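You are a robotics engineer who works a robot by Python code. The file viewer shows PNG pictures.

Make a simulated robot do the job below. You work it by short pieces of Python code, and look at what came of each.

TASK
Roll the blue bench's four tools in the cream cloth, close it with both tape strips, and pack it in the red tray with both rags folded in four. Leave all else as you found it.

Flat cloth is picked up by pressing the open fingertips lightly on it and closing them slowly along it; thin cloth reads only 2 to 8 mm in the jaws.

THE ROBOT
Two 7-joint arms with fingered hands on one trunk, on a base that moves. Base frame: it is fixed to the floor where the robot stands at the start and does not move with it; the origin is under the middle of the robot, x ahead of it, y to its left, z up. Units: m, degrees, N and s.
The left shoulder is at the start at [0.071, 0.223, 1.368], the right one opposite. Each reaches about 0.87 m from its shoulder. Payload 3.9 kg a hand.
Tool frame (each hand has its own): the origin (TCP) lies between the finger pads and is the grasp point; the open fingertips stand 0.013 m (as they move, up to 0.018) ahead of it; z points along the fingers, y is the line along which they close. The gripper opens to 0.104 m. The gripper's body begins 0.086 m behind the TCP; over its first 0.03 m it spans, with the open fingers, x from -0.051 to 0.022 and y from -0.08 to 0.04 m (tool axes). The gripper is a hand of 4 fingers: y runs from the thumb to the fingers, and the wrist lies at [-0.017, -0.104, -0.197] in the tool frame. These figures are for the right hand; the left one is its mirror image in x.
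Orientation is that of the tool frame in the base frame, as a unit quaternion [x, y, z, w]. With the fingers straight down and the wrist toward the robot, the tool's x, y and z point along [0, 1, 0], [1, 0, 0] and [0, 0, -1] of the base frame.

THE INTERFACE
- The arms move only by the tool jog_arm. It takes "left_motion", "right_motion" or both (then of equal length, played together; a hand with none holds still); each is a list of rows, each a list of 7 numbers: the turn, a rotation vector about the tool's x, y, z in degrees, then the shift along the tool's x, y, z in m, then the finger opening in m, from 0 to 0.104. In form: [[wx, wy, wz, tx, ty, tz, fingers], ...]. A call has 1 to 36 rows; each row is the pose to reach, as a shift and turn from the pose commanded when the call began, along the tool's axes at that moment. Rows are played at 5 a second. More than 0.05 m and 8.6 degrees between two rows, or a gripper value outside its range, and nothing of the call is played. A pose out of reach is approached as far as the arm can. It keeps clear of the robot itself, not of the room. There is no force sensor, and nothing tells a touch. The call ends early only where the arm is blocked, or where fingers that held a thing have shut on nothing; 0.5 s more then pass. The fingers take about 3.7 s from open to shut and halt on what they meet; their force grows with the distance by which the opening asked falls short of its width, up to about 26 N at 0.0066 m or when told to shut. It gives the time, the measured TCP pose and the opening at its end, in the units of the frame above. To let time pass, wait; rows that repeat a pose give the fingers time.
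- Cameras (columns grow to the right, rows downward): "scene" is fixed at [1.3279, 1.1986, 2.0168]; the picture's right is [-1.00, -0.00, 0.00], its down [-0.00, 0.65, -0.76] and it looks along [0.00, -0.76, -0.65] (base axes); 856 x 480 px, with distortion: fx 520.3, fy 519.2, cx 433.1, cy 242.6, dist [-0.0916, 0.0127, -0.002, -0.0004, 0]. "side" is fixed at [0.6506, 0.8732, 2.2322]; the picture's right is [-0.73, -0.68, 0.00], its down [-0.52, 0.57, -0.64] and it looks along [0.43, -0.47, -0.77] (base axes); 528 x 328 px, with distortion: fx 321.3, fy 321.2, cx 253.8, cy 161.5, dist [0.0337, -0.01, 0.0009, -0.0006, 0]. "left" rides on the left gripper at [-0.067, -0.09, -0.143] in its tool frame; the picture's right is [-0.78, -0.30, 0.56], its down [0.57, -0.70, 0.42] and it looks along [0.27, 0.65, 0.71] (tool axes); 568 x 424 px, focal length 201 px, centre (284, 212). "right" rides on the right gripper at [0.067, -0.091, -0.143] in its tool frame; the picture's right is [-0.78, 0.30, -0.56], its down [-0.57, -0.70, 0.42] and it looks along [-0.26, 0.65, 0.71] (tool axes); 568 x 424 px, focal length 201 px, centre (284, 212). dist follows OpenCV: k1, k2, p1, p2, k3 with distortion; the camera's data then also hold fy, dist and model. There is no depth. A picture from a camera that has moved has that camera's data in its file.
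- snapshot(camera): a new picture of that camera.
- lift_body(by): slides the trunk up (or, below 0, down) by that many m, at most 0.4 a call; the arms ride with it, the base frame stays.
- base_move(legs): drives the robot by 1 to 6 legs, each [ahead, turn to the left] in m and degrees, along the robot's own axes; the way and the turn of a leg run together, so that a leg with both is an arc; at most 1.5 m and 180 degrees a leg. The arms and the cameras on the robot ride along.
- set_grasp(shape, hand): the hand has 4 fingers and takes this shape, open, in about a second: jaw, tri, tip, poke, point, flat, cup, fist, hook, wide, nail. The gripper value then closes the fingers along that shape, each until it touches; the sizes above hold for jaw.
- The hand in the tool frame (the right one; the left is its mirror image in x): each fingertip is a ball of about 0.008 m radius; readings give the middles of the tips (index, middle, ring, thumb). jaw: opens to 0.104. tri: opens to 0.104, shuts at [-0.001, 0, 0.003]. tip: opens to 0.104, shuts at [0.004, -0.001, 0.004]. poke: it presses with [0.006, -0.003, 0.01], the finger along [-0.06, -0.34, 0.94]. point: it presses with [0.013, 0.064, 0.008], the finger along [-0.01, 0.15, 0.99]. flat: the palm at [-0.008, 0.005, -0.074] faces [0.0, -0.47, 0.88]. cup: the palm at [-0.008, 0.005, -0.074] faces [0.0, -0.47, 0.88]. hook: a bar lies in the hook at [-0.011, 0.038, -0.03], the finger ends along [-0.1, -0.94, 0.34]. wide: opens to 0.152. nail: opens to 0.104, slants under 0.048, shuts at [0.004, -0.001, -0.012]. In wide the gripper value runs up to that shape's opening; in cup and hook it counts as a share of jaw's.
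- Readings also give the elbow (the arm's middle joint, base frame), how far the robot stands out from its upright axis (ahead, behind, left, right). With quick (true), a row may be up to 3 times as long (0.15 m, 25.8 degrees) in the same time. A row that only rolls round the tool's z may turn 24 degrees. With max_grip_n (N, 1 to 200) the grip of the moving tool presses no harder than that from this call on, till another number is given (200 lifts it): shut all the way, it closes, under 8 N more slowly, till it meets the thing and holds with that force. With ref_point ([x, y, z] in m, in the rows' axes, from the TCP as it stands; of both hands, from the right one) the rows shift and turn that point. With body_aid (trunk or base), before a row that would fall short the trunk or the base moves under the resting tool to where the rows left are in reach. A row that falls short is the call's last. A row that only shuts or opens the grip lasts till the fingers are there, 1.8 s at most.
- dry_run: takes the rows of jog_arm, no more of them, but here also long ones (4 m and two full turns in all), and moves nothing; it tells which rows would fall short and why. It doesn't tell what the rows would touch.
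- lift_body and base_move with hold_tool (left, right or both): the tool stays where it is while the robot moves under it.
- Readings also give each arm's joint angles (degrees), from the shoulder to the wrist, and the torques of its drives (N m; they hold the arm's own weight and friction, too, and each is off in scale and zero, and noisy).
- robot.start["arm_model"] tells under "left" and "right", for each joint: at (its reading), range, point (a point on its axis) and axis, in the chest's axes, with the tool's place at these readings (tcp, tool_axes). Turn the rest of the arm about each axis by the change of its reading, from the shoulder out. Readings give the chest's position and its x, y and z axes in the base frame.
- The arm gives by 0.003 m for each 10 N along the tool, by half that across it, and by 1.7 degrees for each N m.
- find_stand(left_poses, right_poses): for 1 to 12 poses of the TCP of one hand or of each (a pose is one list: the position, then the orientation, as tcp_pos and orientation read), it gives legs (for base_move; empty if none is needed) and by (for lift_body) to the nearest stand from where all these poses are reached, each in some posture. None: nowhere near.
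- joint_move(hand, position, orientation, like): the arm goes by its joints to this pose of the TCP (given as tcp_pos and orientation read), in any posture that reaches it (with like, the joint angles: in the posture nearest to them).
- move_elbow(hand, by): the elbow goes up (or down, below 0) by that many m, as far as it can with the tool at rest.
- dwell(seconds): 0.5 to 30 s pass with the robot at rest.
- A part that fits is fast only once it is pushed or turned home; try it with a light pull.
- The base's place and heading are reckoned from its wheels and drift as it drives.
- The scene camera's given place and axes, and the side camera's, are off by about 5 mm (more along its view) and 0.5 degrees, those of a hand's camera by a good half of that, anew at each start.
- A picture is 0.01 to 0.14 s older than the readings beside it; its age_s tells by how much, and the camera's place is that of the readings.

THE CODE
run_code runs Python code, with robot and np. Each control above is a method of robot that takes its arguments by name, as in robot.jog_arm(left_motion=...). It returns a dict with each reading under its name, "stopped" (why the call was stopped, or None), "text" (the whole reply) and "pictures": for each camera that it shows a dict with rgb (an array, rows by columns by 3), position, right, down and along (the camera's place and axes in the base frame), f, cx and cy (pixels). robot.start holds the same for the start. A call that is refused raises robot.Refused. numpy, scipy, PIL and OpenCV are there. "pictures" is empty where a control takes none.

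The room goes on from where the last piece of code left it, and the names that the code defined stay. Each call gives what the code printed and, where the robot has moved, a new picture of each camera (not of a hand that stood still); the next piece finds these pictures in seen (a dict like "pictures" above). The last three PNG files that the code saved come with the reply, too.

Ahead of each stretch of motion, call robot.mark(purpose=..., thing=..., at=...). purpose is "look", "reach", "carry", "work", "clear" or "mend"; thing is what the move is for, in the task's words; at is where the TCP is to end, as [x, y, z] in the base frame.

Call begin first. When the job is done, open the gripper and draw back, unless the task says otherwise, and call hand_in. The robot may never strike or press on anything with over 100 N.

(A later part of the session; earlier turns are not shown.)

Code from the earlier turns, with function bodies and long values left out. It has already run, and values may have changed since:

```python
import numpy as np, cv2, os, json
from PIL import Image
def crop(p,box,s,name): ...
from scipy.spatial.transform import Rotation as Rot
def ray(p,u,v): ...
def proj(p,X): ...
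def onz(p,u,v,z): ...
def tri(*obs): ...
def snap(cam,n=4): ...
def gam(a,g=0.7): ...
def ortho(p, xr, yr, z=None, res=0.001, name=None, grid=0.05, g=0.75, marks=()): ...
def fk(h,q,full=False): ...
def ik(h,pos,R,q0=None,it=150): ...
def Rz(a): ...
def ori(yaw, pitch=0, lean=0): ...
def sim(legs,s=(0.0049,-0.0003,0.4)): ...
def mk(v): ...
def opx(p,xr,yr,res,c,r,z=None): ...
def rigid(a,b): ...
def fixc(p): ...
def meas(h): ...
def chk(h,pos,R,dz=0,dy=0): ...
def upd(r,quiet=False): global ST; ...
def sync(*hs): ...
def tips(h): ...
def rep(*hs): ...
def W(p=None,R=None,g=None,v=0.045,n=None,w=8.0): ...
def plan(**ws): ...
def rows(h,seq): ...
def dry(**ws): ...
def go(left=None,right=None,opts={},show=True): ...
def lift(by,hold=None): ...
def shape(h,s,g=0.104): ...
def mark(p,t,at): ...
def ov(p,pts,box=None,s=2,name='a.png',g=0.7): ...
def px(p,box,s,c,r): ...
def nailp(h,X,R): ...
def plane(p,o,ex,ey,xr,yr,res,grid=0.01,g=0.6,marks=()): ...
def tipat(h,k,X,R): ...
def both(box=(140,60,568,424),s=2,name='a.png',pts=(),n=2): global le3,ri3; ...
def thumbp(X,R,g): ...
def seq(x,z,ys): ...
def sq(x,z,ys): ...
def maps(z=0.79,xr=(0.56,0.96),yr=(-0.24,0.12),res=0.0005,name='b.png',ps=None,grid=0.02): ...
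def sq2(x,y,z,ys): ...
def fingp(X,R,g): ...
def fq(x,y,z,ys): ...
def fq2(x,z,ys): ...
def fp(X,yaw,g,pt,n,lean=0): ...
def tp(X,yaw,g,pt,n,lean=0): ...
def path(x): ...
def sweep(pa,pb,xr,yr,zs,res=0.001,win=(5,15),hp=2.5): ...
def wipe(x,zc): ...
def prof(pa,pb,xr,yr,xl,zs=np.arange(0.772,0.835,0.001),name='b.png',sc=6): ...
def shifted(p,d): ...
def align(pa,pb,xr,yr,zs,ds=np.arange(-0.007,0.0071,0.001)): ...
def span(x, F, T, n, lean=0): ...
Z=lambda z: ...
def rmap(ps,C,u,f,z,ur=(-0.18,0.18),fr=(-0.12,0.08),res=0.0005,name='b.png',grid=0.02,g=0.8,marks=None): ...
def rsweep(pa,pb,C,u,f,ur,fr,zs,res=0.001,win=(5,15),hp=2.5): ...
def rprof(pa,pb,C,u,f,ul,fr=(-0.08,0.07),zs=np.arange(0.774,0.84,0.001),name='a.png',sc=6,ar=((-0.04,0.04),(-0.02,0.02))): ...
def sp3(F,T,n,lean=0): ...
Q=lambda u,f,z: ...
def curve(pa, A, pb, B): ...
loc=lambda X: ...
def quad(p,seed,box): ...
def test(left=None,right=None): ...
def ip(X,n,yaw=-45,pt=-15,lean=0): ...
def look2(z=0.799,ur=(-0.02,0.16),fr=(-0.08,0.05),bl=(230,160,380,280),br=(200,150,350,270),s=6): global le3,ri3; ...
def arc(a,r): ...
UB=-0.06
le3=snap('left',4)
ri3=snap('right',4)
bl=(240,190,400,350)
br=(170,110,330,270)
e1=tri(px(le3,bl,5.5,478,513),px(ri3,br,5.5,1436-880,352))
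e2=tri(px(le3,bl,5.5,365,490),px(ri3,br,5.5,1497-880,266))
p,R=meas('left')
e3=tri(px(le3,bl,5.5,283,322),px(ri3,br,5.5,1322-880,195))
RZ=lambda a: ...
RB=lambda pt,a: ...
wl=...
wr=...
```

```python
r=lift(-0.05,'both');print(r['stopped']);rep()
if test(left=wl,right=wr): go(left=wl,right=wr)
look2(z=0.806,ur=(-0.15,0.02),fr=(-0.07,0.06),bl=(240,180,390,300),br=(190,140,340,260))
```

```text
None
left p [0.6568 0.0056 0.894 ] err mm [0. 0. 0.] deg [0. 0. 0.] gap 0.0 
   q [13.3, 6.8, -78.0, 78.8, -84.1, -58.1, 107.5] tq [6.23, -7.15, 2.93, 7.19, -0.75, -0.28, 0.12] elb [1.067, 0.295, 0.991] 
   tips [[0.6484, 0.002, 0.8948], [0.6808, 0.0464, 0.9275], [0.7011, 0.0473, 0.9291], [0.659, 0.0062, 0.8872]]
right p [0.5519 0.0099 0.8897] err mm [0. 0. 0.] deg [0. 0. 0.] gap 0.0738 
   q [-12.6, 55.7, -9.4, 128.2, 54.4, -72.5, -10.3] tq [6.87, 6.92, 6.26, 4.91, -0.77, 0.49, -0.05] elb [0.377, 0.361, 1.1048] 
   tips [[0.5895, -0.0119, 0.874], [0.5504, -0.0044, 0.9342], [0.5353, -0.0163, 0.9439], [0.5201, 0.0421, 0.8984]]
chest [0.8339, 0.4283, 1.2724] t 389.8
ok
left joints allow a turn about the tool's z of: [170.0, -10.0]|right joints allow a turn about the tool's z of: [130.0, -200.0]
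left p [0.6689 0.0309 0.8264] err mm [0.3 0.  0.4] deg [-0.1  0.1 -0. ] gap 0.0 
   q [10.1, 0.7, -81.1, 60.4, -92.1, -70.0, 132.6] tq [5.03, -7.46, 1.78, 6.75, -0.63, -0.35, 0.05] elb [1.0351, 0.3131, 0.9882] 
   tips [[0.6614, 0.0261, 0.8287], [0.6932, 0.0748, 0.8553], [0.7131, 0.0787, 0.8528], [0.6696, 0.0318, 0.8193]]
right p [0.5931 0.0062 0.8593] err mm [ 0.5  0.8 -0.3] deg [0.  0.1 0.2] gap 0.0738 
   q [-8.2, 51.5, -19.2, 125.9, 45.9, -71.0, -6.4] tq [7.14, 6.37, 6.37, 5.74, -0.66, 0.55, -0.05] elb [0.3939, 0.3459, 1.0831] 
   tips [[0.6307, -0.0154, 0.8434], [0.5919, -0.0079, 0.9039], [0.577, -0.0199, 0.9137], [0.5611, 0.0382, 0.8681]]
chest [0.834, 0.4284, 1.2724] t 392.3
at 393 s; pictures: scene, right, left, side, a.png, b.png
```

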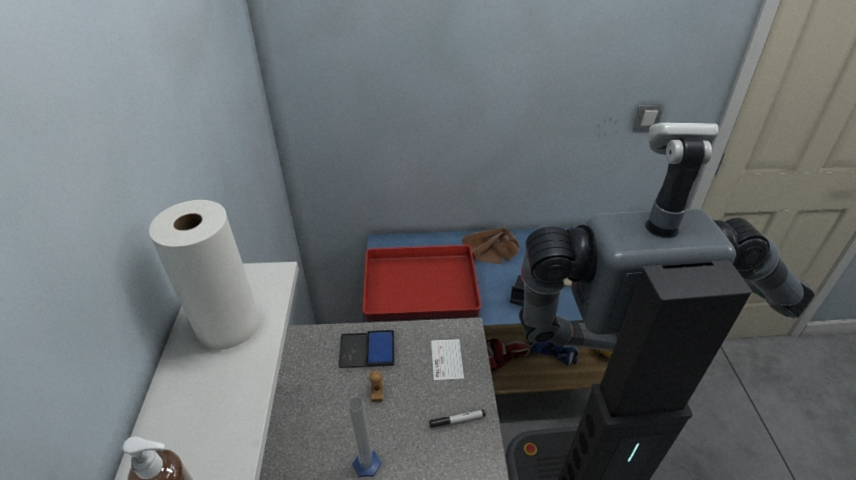

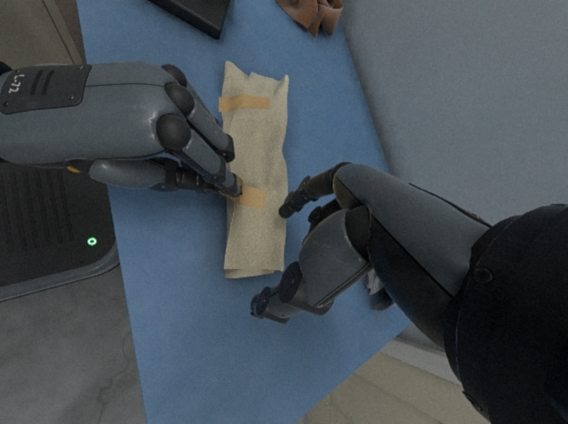

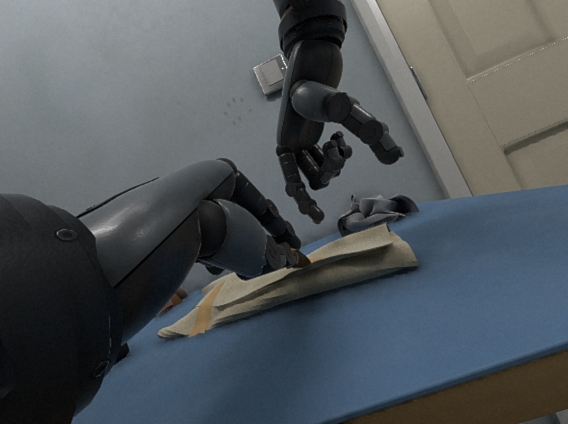

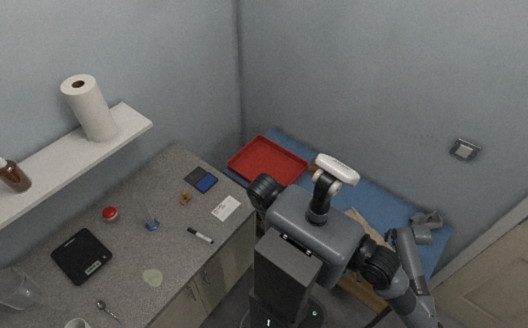

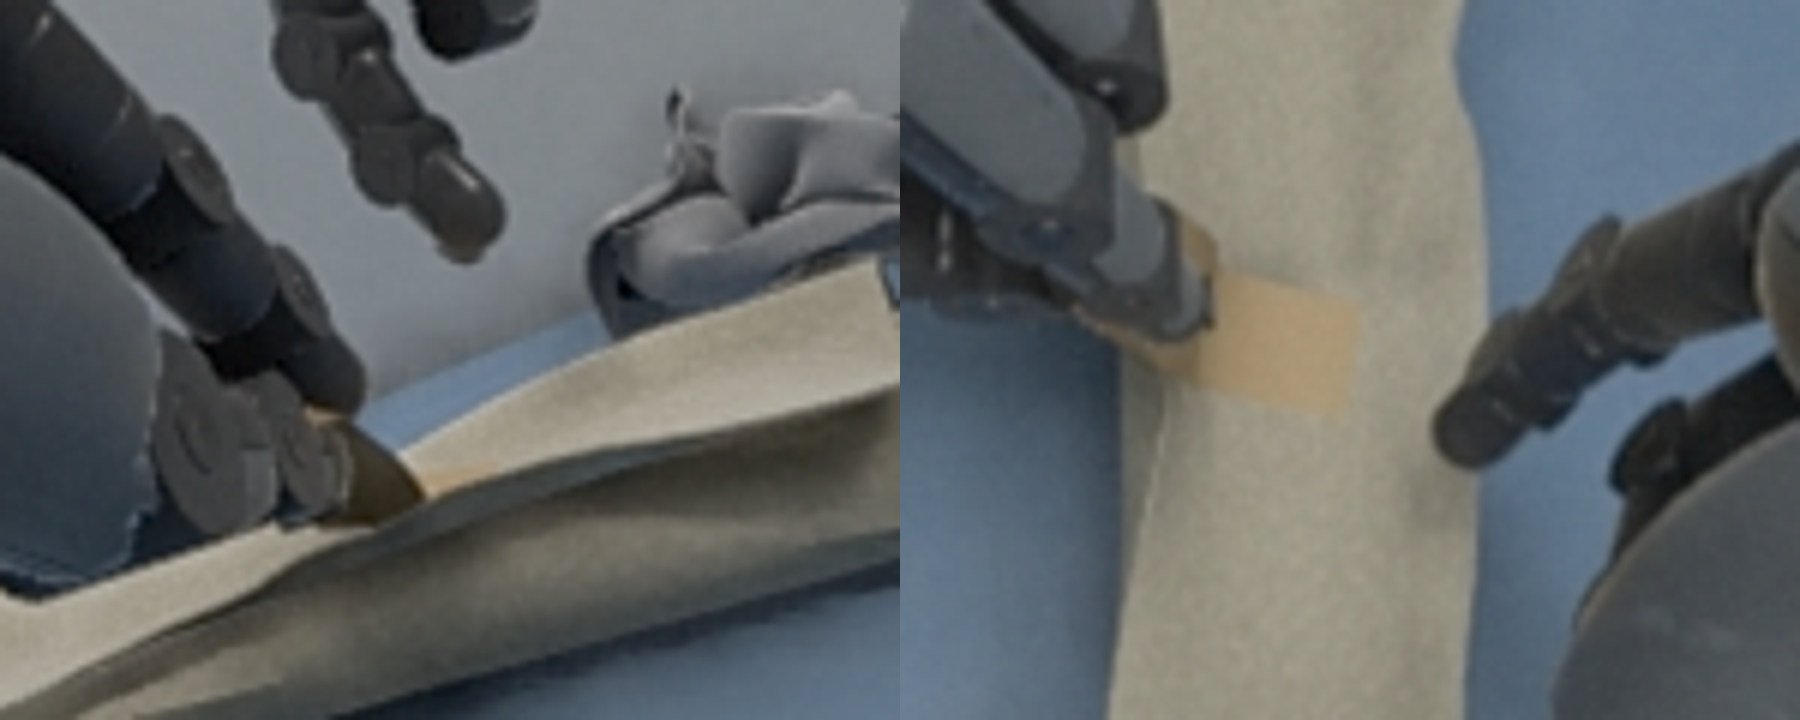

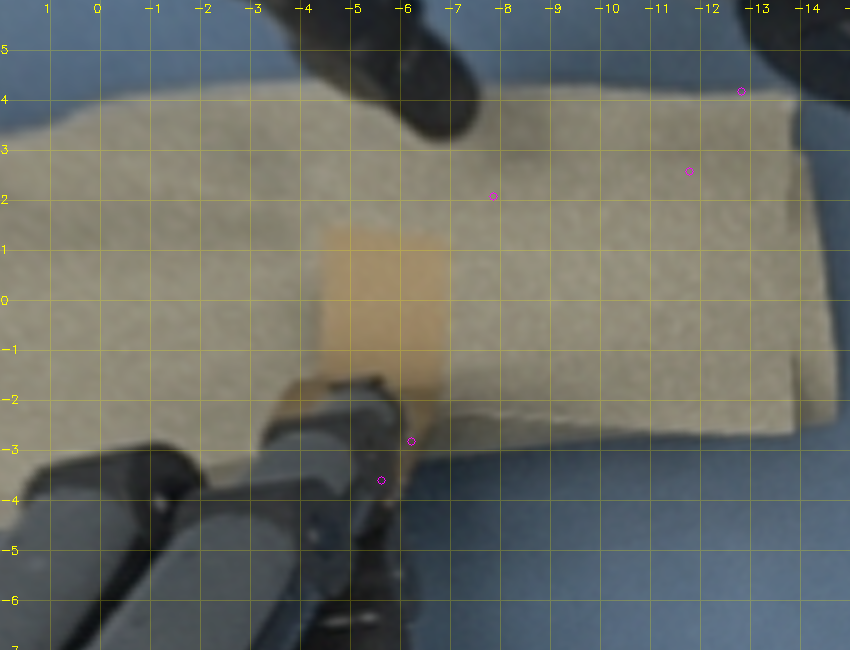

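```python
UB=-0.058
mark('work','second tape strip: press it onto the flap',Q(UB,0.005,0.806))
wr=[ip(Q(UB-0.003,0.008,0.826),2),ip(Q(UB,0.005,0.815),1),ip(Q(UB,0.005,0.807),2),ip(Q(UB,0.005,0.807),1)]
if test(right=wr): go(right=wr)
print(loc(tips('right')[0]))
look2(z=0.803,ur=(-0.15,0.02),fr=(-0.07,0.06),bl=(240,180,390,300),br=(190,140,340,260))
```

```text
ok
right joints allow a turn about the tool's z of: [130.0, -200.0]
right p [0.6191 0.0157 0.8222] err mm [0.3 0.9 0.6] deg [-0.1  0.1  0.2] gap 0.0778 
   q [-8.0, 47.6, -25.8, 122.9, 38.7, -67.6, -4.6] tq [5.86, 5.98, 5.4, 6.48, -0.73, 0.39, -0.03] elb [0.4091, 0.349, 1.0671] 
   tips [[0.6565, -0.0046, 0.8063], [0.6179, 0.0017, 0.8668], [0.603, -0.0103, 0.8766], [0.5871, 0.0478, 0.8309]]
chest [0.834, 0.4284, 1.2724] t 394.1
[-0.0575  0.0025  0.8063]
at 394 s; pictures: scene, right, side, a.png, b.png
```

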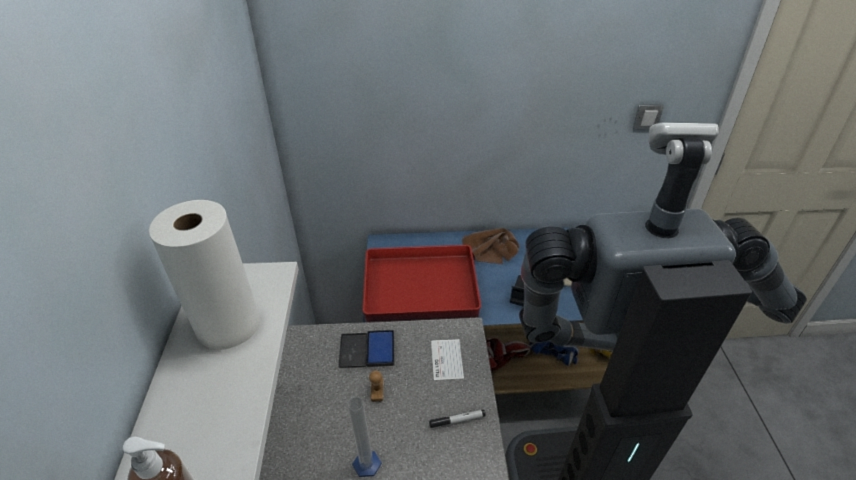

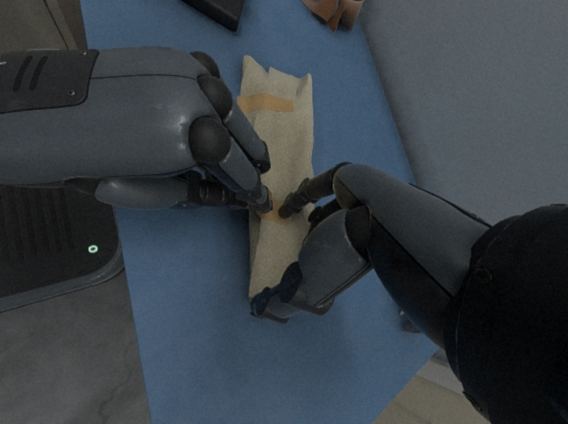

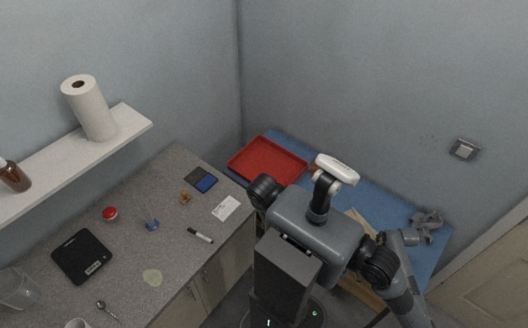

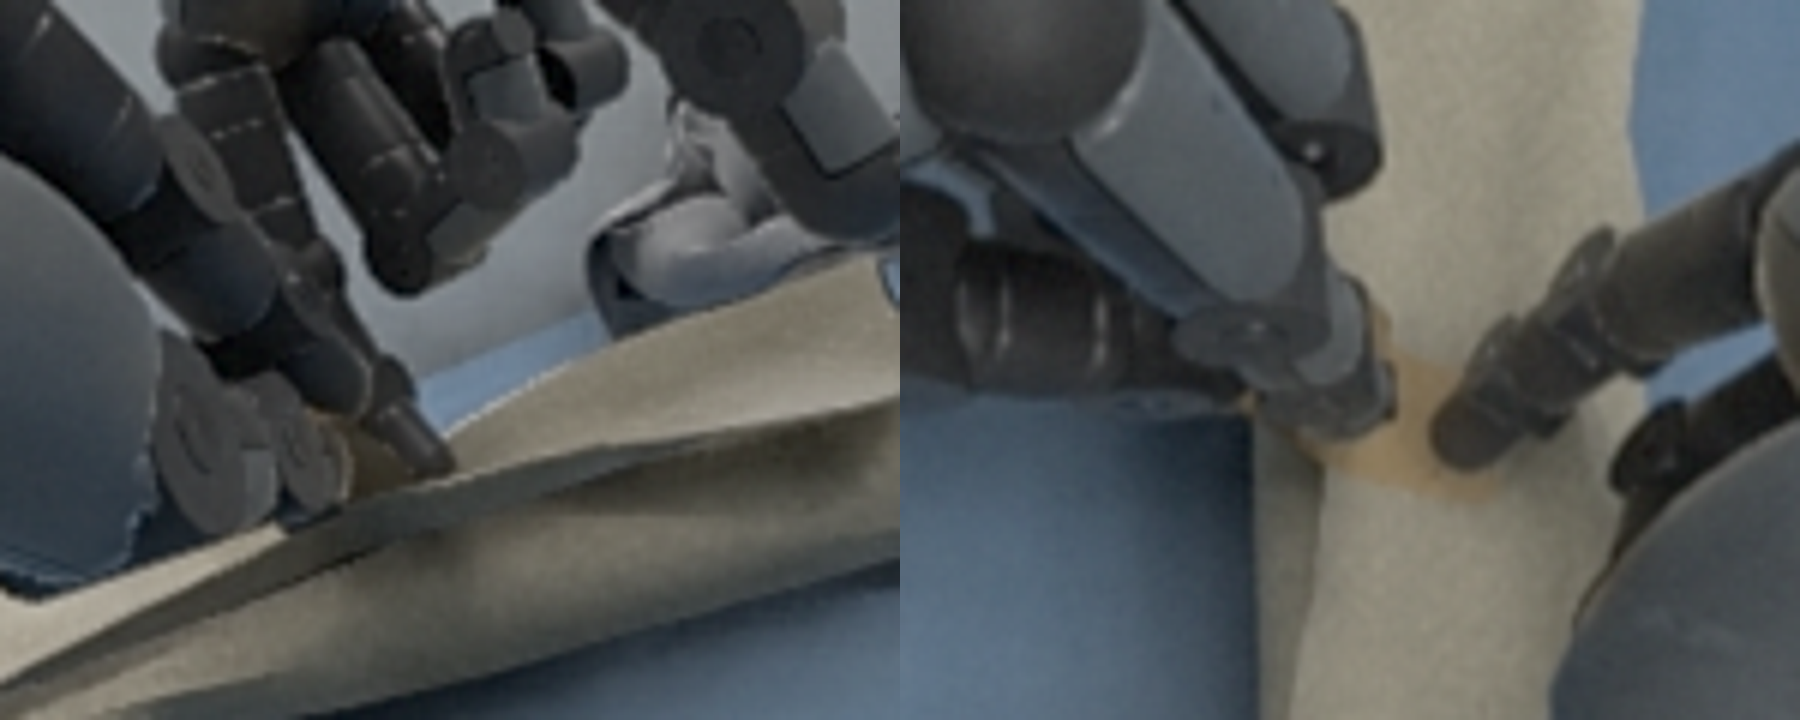

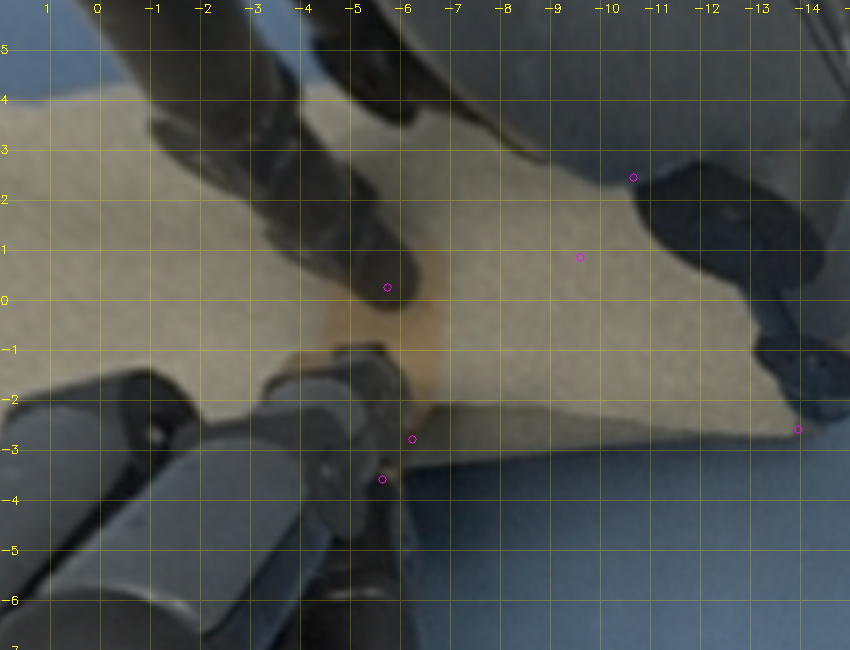

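```python
wr=[ip(Q(UB,0.006,0.800),2),ip(Q(UB,0.006,0.800),2)]
wl=[W(Q(-0.057,-0.032,0.823),RB(55,-14),0.0,n=2),W(n=2)]
if test(left=wl,right=wr): go(left=wl,right=wr)
print(loc(tips('right')[0]))
```

```text
ok
left joints allow a turn about the tool's z of: [170.0, -10.0]|right joints allow a turn about the tool's z of: [140.0, -200.0]
left p [0.6677 0.0284 0.8237] err mm [0.  0.4 0.7] deg [-0.1  0.1 -0. ] gap 0.0 
   q [10.5, 0.0, -81.0, 59.0, -92.1, -69.9, 133.3] tq [4.21, -7.39, 1.95, 6.97, -0.65, -0.48, 0.03] elb [1.0318, 0.3112, 0.9889] 
   tips [[0.6602, 0.0236, 0.826], [0.692, 0.0723, 0.8526], [0.7119, 0.0762, 0.8501], [0.6684, 0.0293, 0.8166]]
right p [0.6198 0.0138 0.8176] err mm [ 1.3 -0.1  3. ] deg [-0.4 -0.3  0.3] gap 0.072 
   q [-7.8, 47.3, -26.1, 122.0, 38.7, -66.6, -5.2] tq [4.35, 5.87, 4.78, 4.38, -0.7, 0.03, -0.09] elb [0.4099, 0.349, 1.066] 
   tips [[0.656, -0.0072, 0.8029], [0.6183, 0.0, 0.8623], [0.6034, -0.0119, 0.8721], [0.5877, 0.0458, 0.8259]]
chest [0.834, 0.429, 1.2723] t 395.0
[-0.0572  0.0052  0.8029]
at 395 s; pictures: scene, right, side
```

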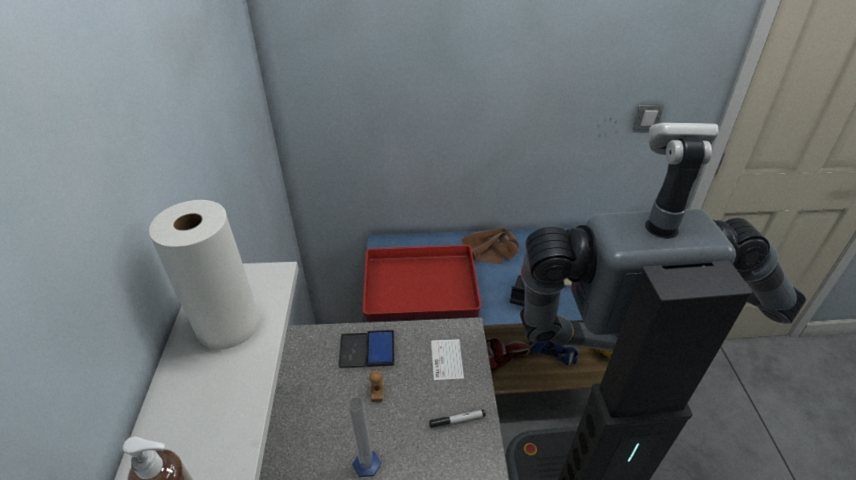

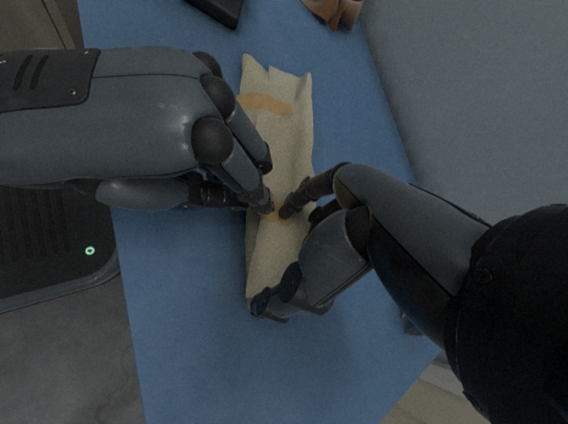

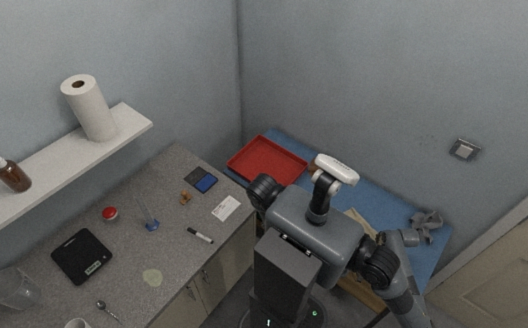

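```python
mark('clear','second tape strip',Q(-0.02,-0.085,0.84))
wl=[W(Q(-0.057,-0.034,0.825),RB(55,-14),0.018,n=2),W(Q(-0.057,-0.038,0.826),RB(55,-12),0.022,n=2),W(Q(-0.054,-0.056,0.828),RB(54,-6),0.022,n=2),W(Q(-0.02,-0.09,0.84),RB(50,0),0.022,n=3)]
if test(left=wl): go(left=wl)
look2(z=0.80,ur=(-0.15,0.12),fr=(-0.07,0.06),bl=(260,170,440,300),br=(190,130,370,260),s=5)
```

```text
ok
left joints allow a turn about the tool's z of: [160.0, -70.0]
left p [0.7214 0.0717 0.8403] err mm [ 0.6 -0.1  0.3] deg [-0.1 -0.2 -0.2] gap 0.0238 
   q [7.5, 18.7, -83.6, 84.5, -89.3, -62.2, 114.5] tq [3.66, -4.61, 2.42, 6.93, -0.81, -0.47, 0.06] elb [1.126, 0.329, 0.9921] 
   tips [[0.7091, 0.0601, 0.8509], [0.7435, 0.1039, 0.8682], [0.7638, 0.106, 0.8702], [0.7253, 0.0819, 0.8232]]
chest [0.8342, 0.4286, 1.2721] t 397.8
at 399 s; pictures: scene, right, left, side, a.png, b.png
```

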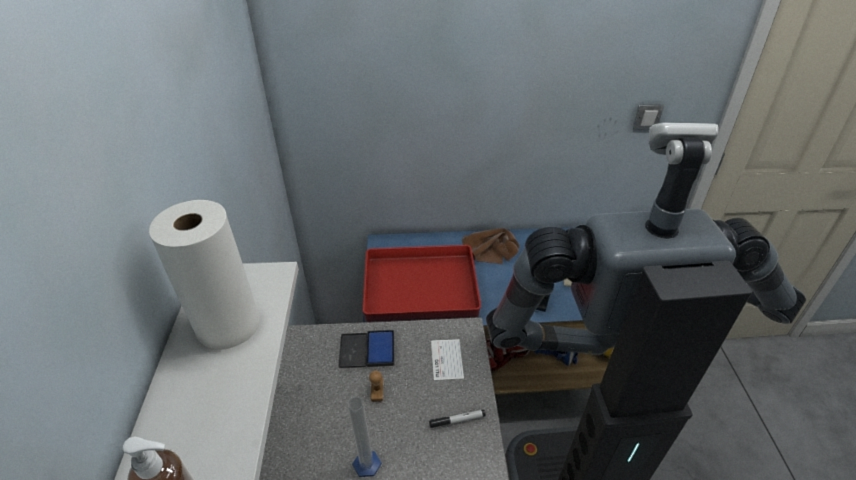

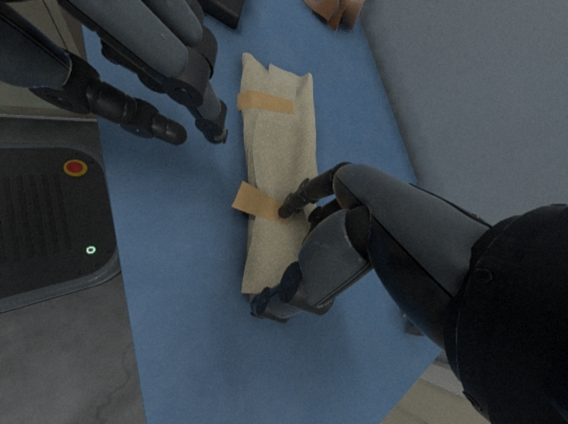

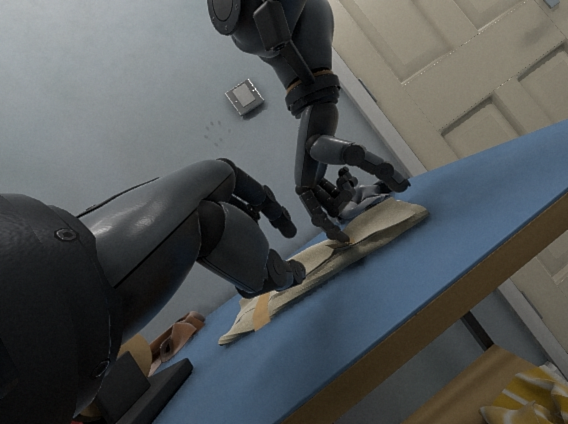

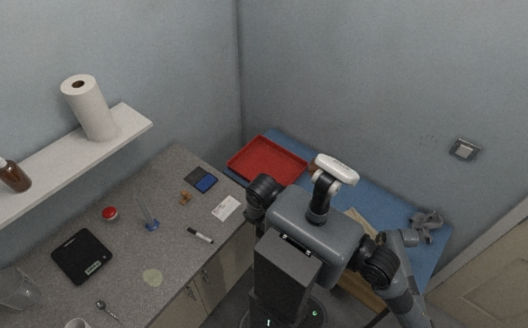

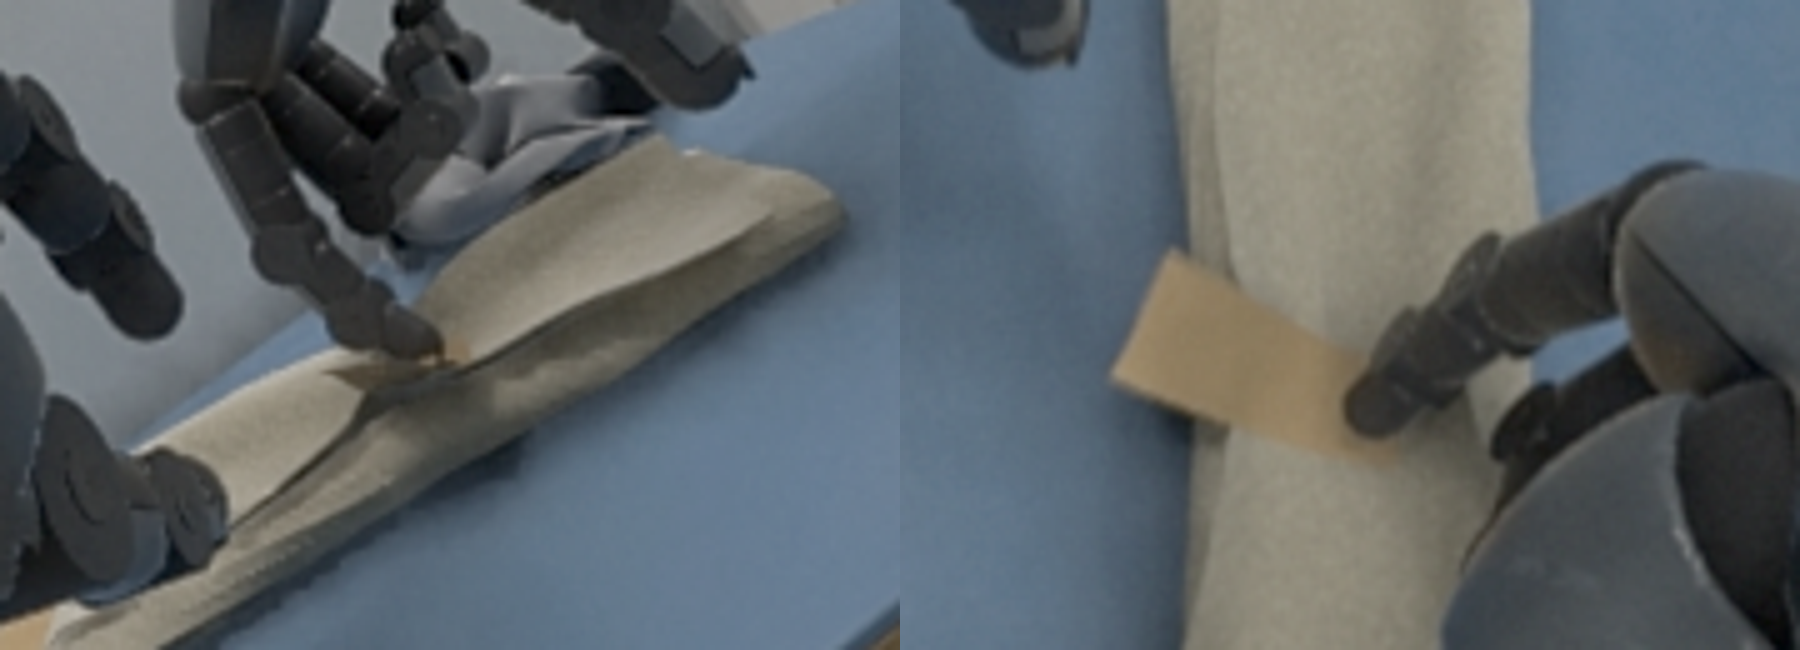

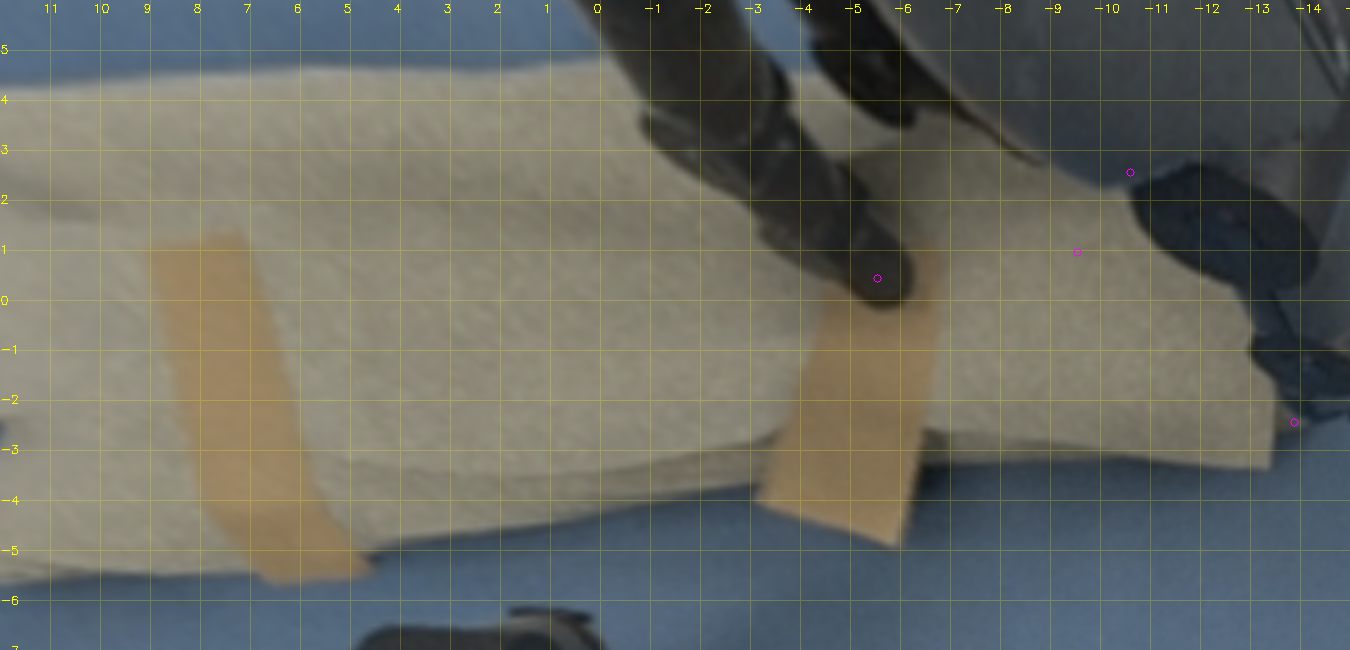

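```python
mark('work','second tape strip: draw its tail over the lower layer',Q(UB,0.02,0.806))
wr=[ip(Q(UB,0.006,0.806),1),ip(Q(UB,0.021,0.806),5)]
if test(right=wr): go(right=wr)
print(loc(tips('right')[0]))
look2(z=0.80,ur=(-0.15,0.12),fr=(-0.07,0.07),bl=(260,170,440,300),br=(170,130,350,260),s=5)
```

```text
ok
right joints allow a turn about the tool's z of: [90.0, -200.0]
right p [ 0.6141 -0.0001  0.8213] err mm [0.2 0.3 0.7] deg [-0.1  0.1  0.2] gap 0.0785 
   q [-5.4, 47.4, -25.7, 120.2, 40.6, -67.7, -5.8] tq [7.68, 5.31, 5.63, 5.72, -0.69, 0.3, 0.03] elb [0.41, 0.3362, 1.0661] 
   tips [[0.6514, -0.0221, 0.8052], [0.6129, -0.0141, 0.8659], [0.598, -0.0261, 0.8757], [0.5821, 0.032, 0.83]]
chest [0.834, 0.4286, 1.2722] t 400.8
[-0.057   0.0207  0.8052]
at 401 s; pictures: scene, right, side, a.png, b.png
```

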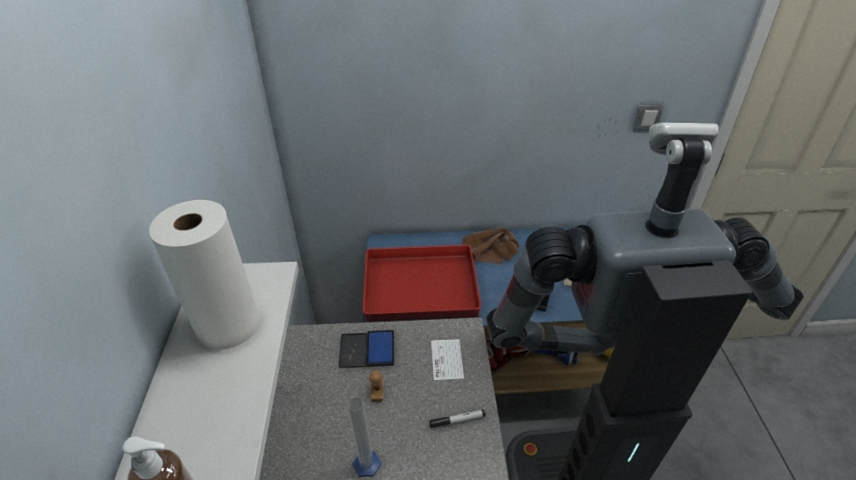

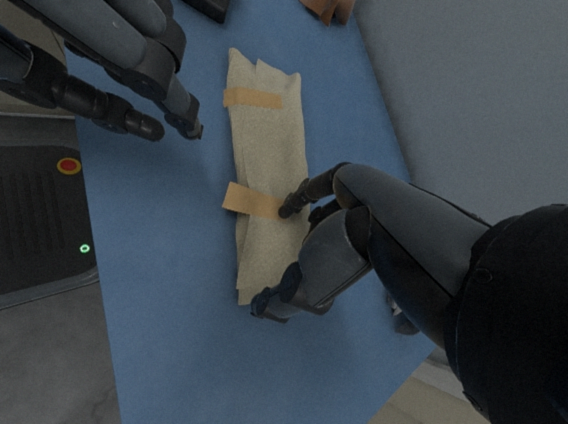

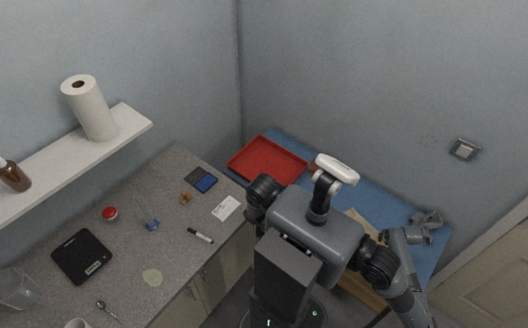

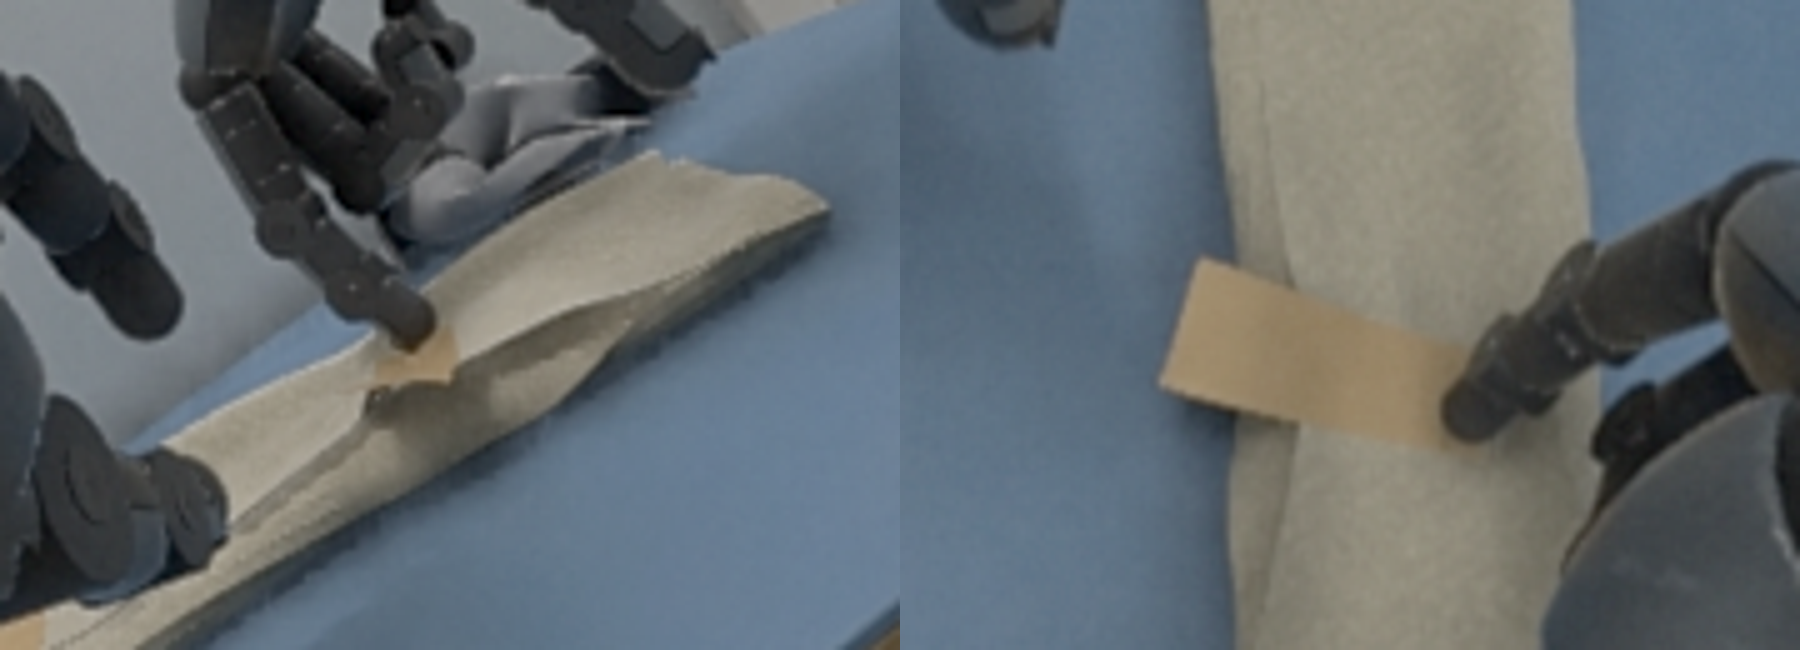

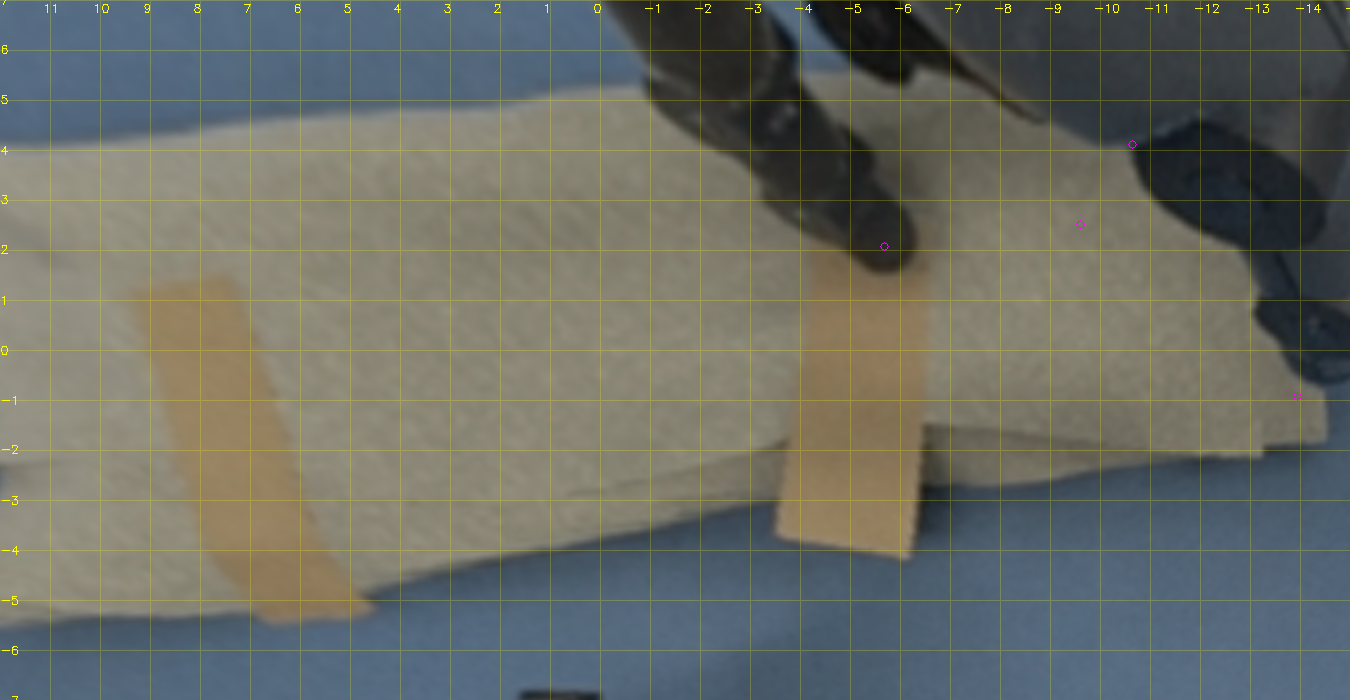

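```python
le3=snap('left',6);ri3=snap('right',6)
bl=(260,170,440,300);br=(170,130,350,260)
for a,b in [((452,383),(260,386)),((372,385),(303,255)),((460,365),(398,423))]:
    r=tri(px(le3,bl,5,*a),px(ri3,br,5,*b));print(loc(r[0]),r[1])
pts=[Q(-0.075,f,z) for f,z in [(-0.016,0.803),(-0.02,0.797),(-0.025,0.79),(-0.025,0.785),(-0.022,0.78)]]+[Q(-0.04,f,z) for f,z in [(-0.018,0.803),(-0.023,0.797),(-0.027,0.79),(-0.027,0.785),(-0.025,0.78)]]
ov(le3,pts,(300,205,410,285),13,'a.png',g=0.8)
```

```text
[-0.0634 -0.0417  0.8019] [0.0009, 0.0009]
[-0.0451 -0.0388  0.8115] [0.005, 0.005]
[-0.0647 -0.0139  0.7966] [0.0008, 0.0008]
at 401 s; pictures: a.png
```

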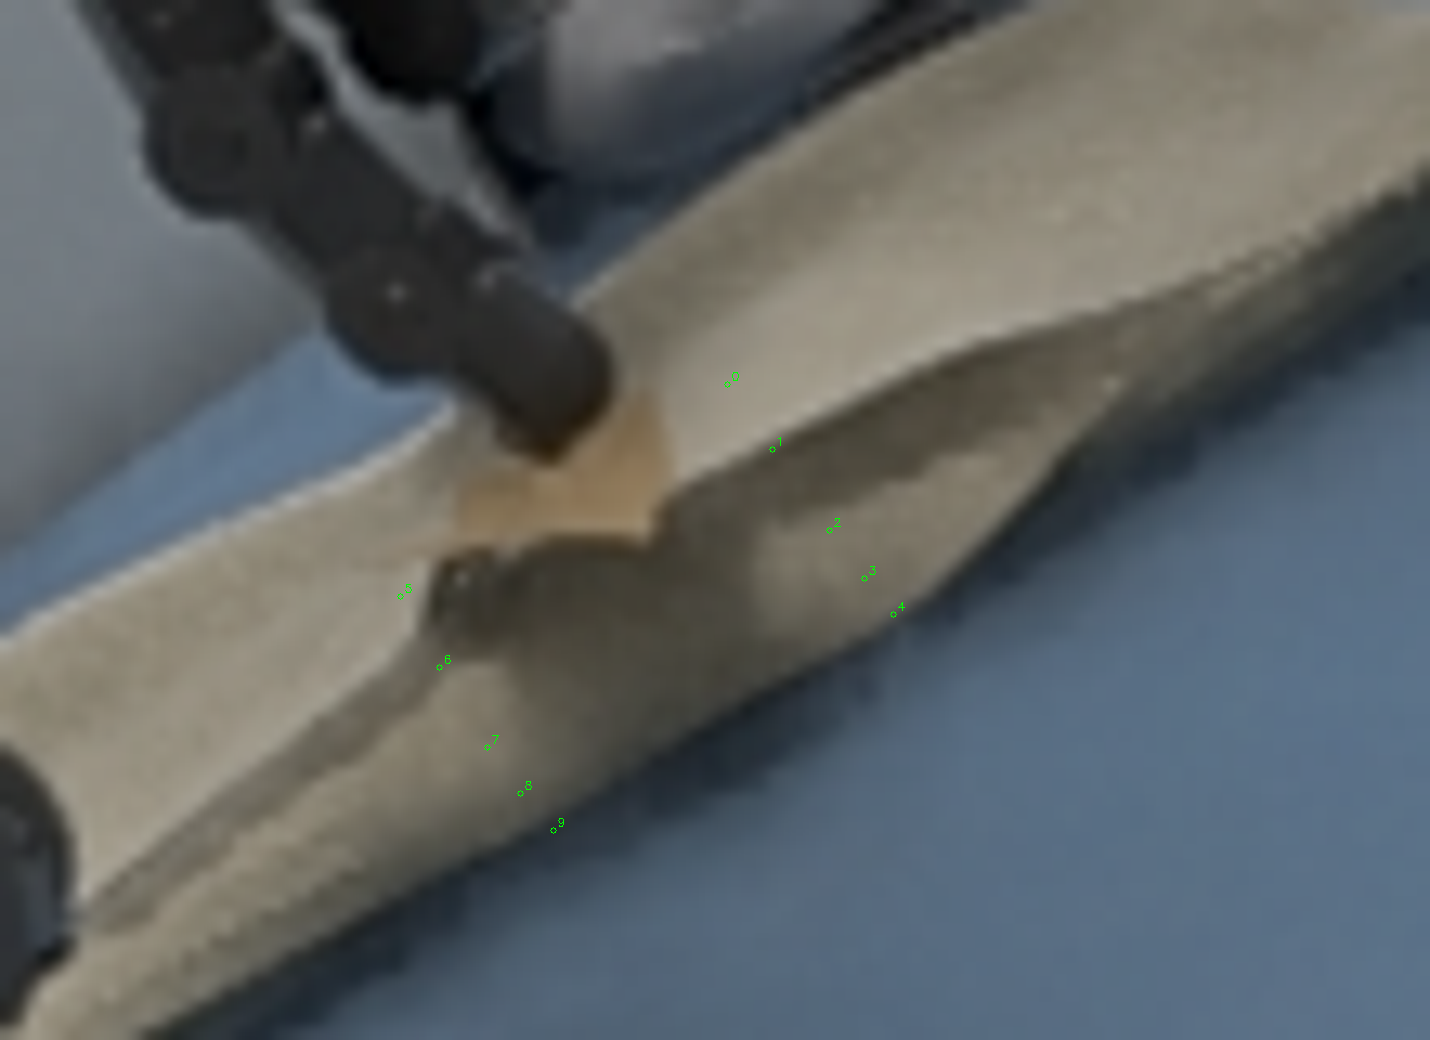

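```python
mark('work','cream cloth: pin the lower layer beside the strip',Q(-0.026,-0.013,0.80))
wl=[tp(Q(-0.024,-0.045,0.815),-108,0.016,48,3),tp(Q(-0.025,-0.029,0.80),-108,0.016,48,2),tp(Q(-0.025,-0.027,0.7865),-108,0.016,48,3),tp(Q(-0.025,-0.027,0.7865),-108,0.016,48,1)]
if test(left=wl): go(left=wl)
print([loc(t) for t in tips('left')[[0,3]]])
look2(z=0.795,ur=(-0.15,0.12),fr=(-0.07,0.07),bl=(240,170,420,300),br=(170,130,350,260),s=5)
```

```text
ok
left joints allow a turn about the tool's z of: [140.0, -40.0]
left p [0.6942 0.0045 0.8006] err mm [ 0.3 -0.8  0.2] deg [-0.3 -0.2 -0. ] gap 0.0148 
   q [14.2, 9.1, -80.2, 66.9, -87.1, -57.1, 121.6] tq [6.15, -5.71, 3.0, 6.25, -0.45, -0.35, 0.07] elb [1.078, 0.291, 0.9922] 
   tips [[0.6815, -0.0055, 0.8087], [0.716, 0.0359, 0.8297], [0.7362, 0.038, 0.8319], [0.6968, 0.0132, 0.7862]]
chest [0.834, 0.4285, 1.2722] t 402.7
[array([-0.0334, -0.0044,  0.8087]), array([-0.0247, -0.0269,  0.7862])]
at 403 s; pictures: scene, right, left, side, a.png, b.png
```

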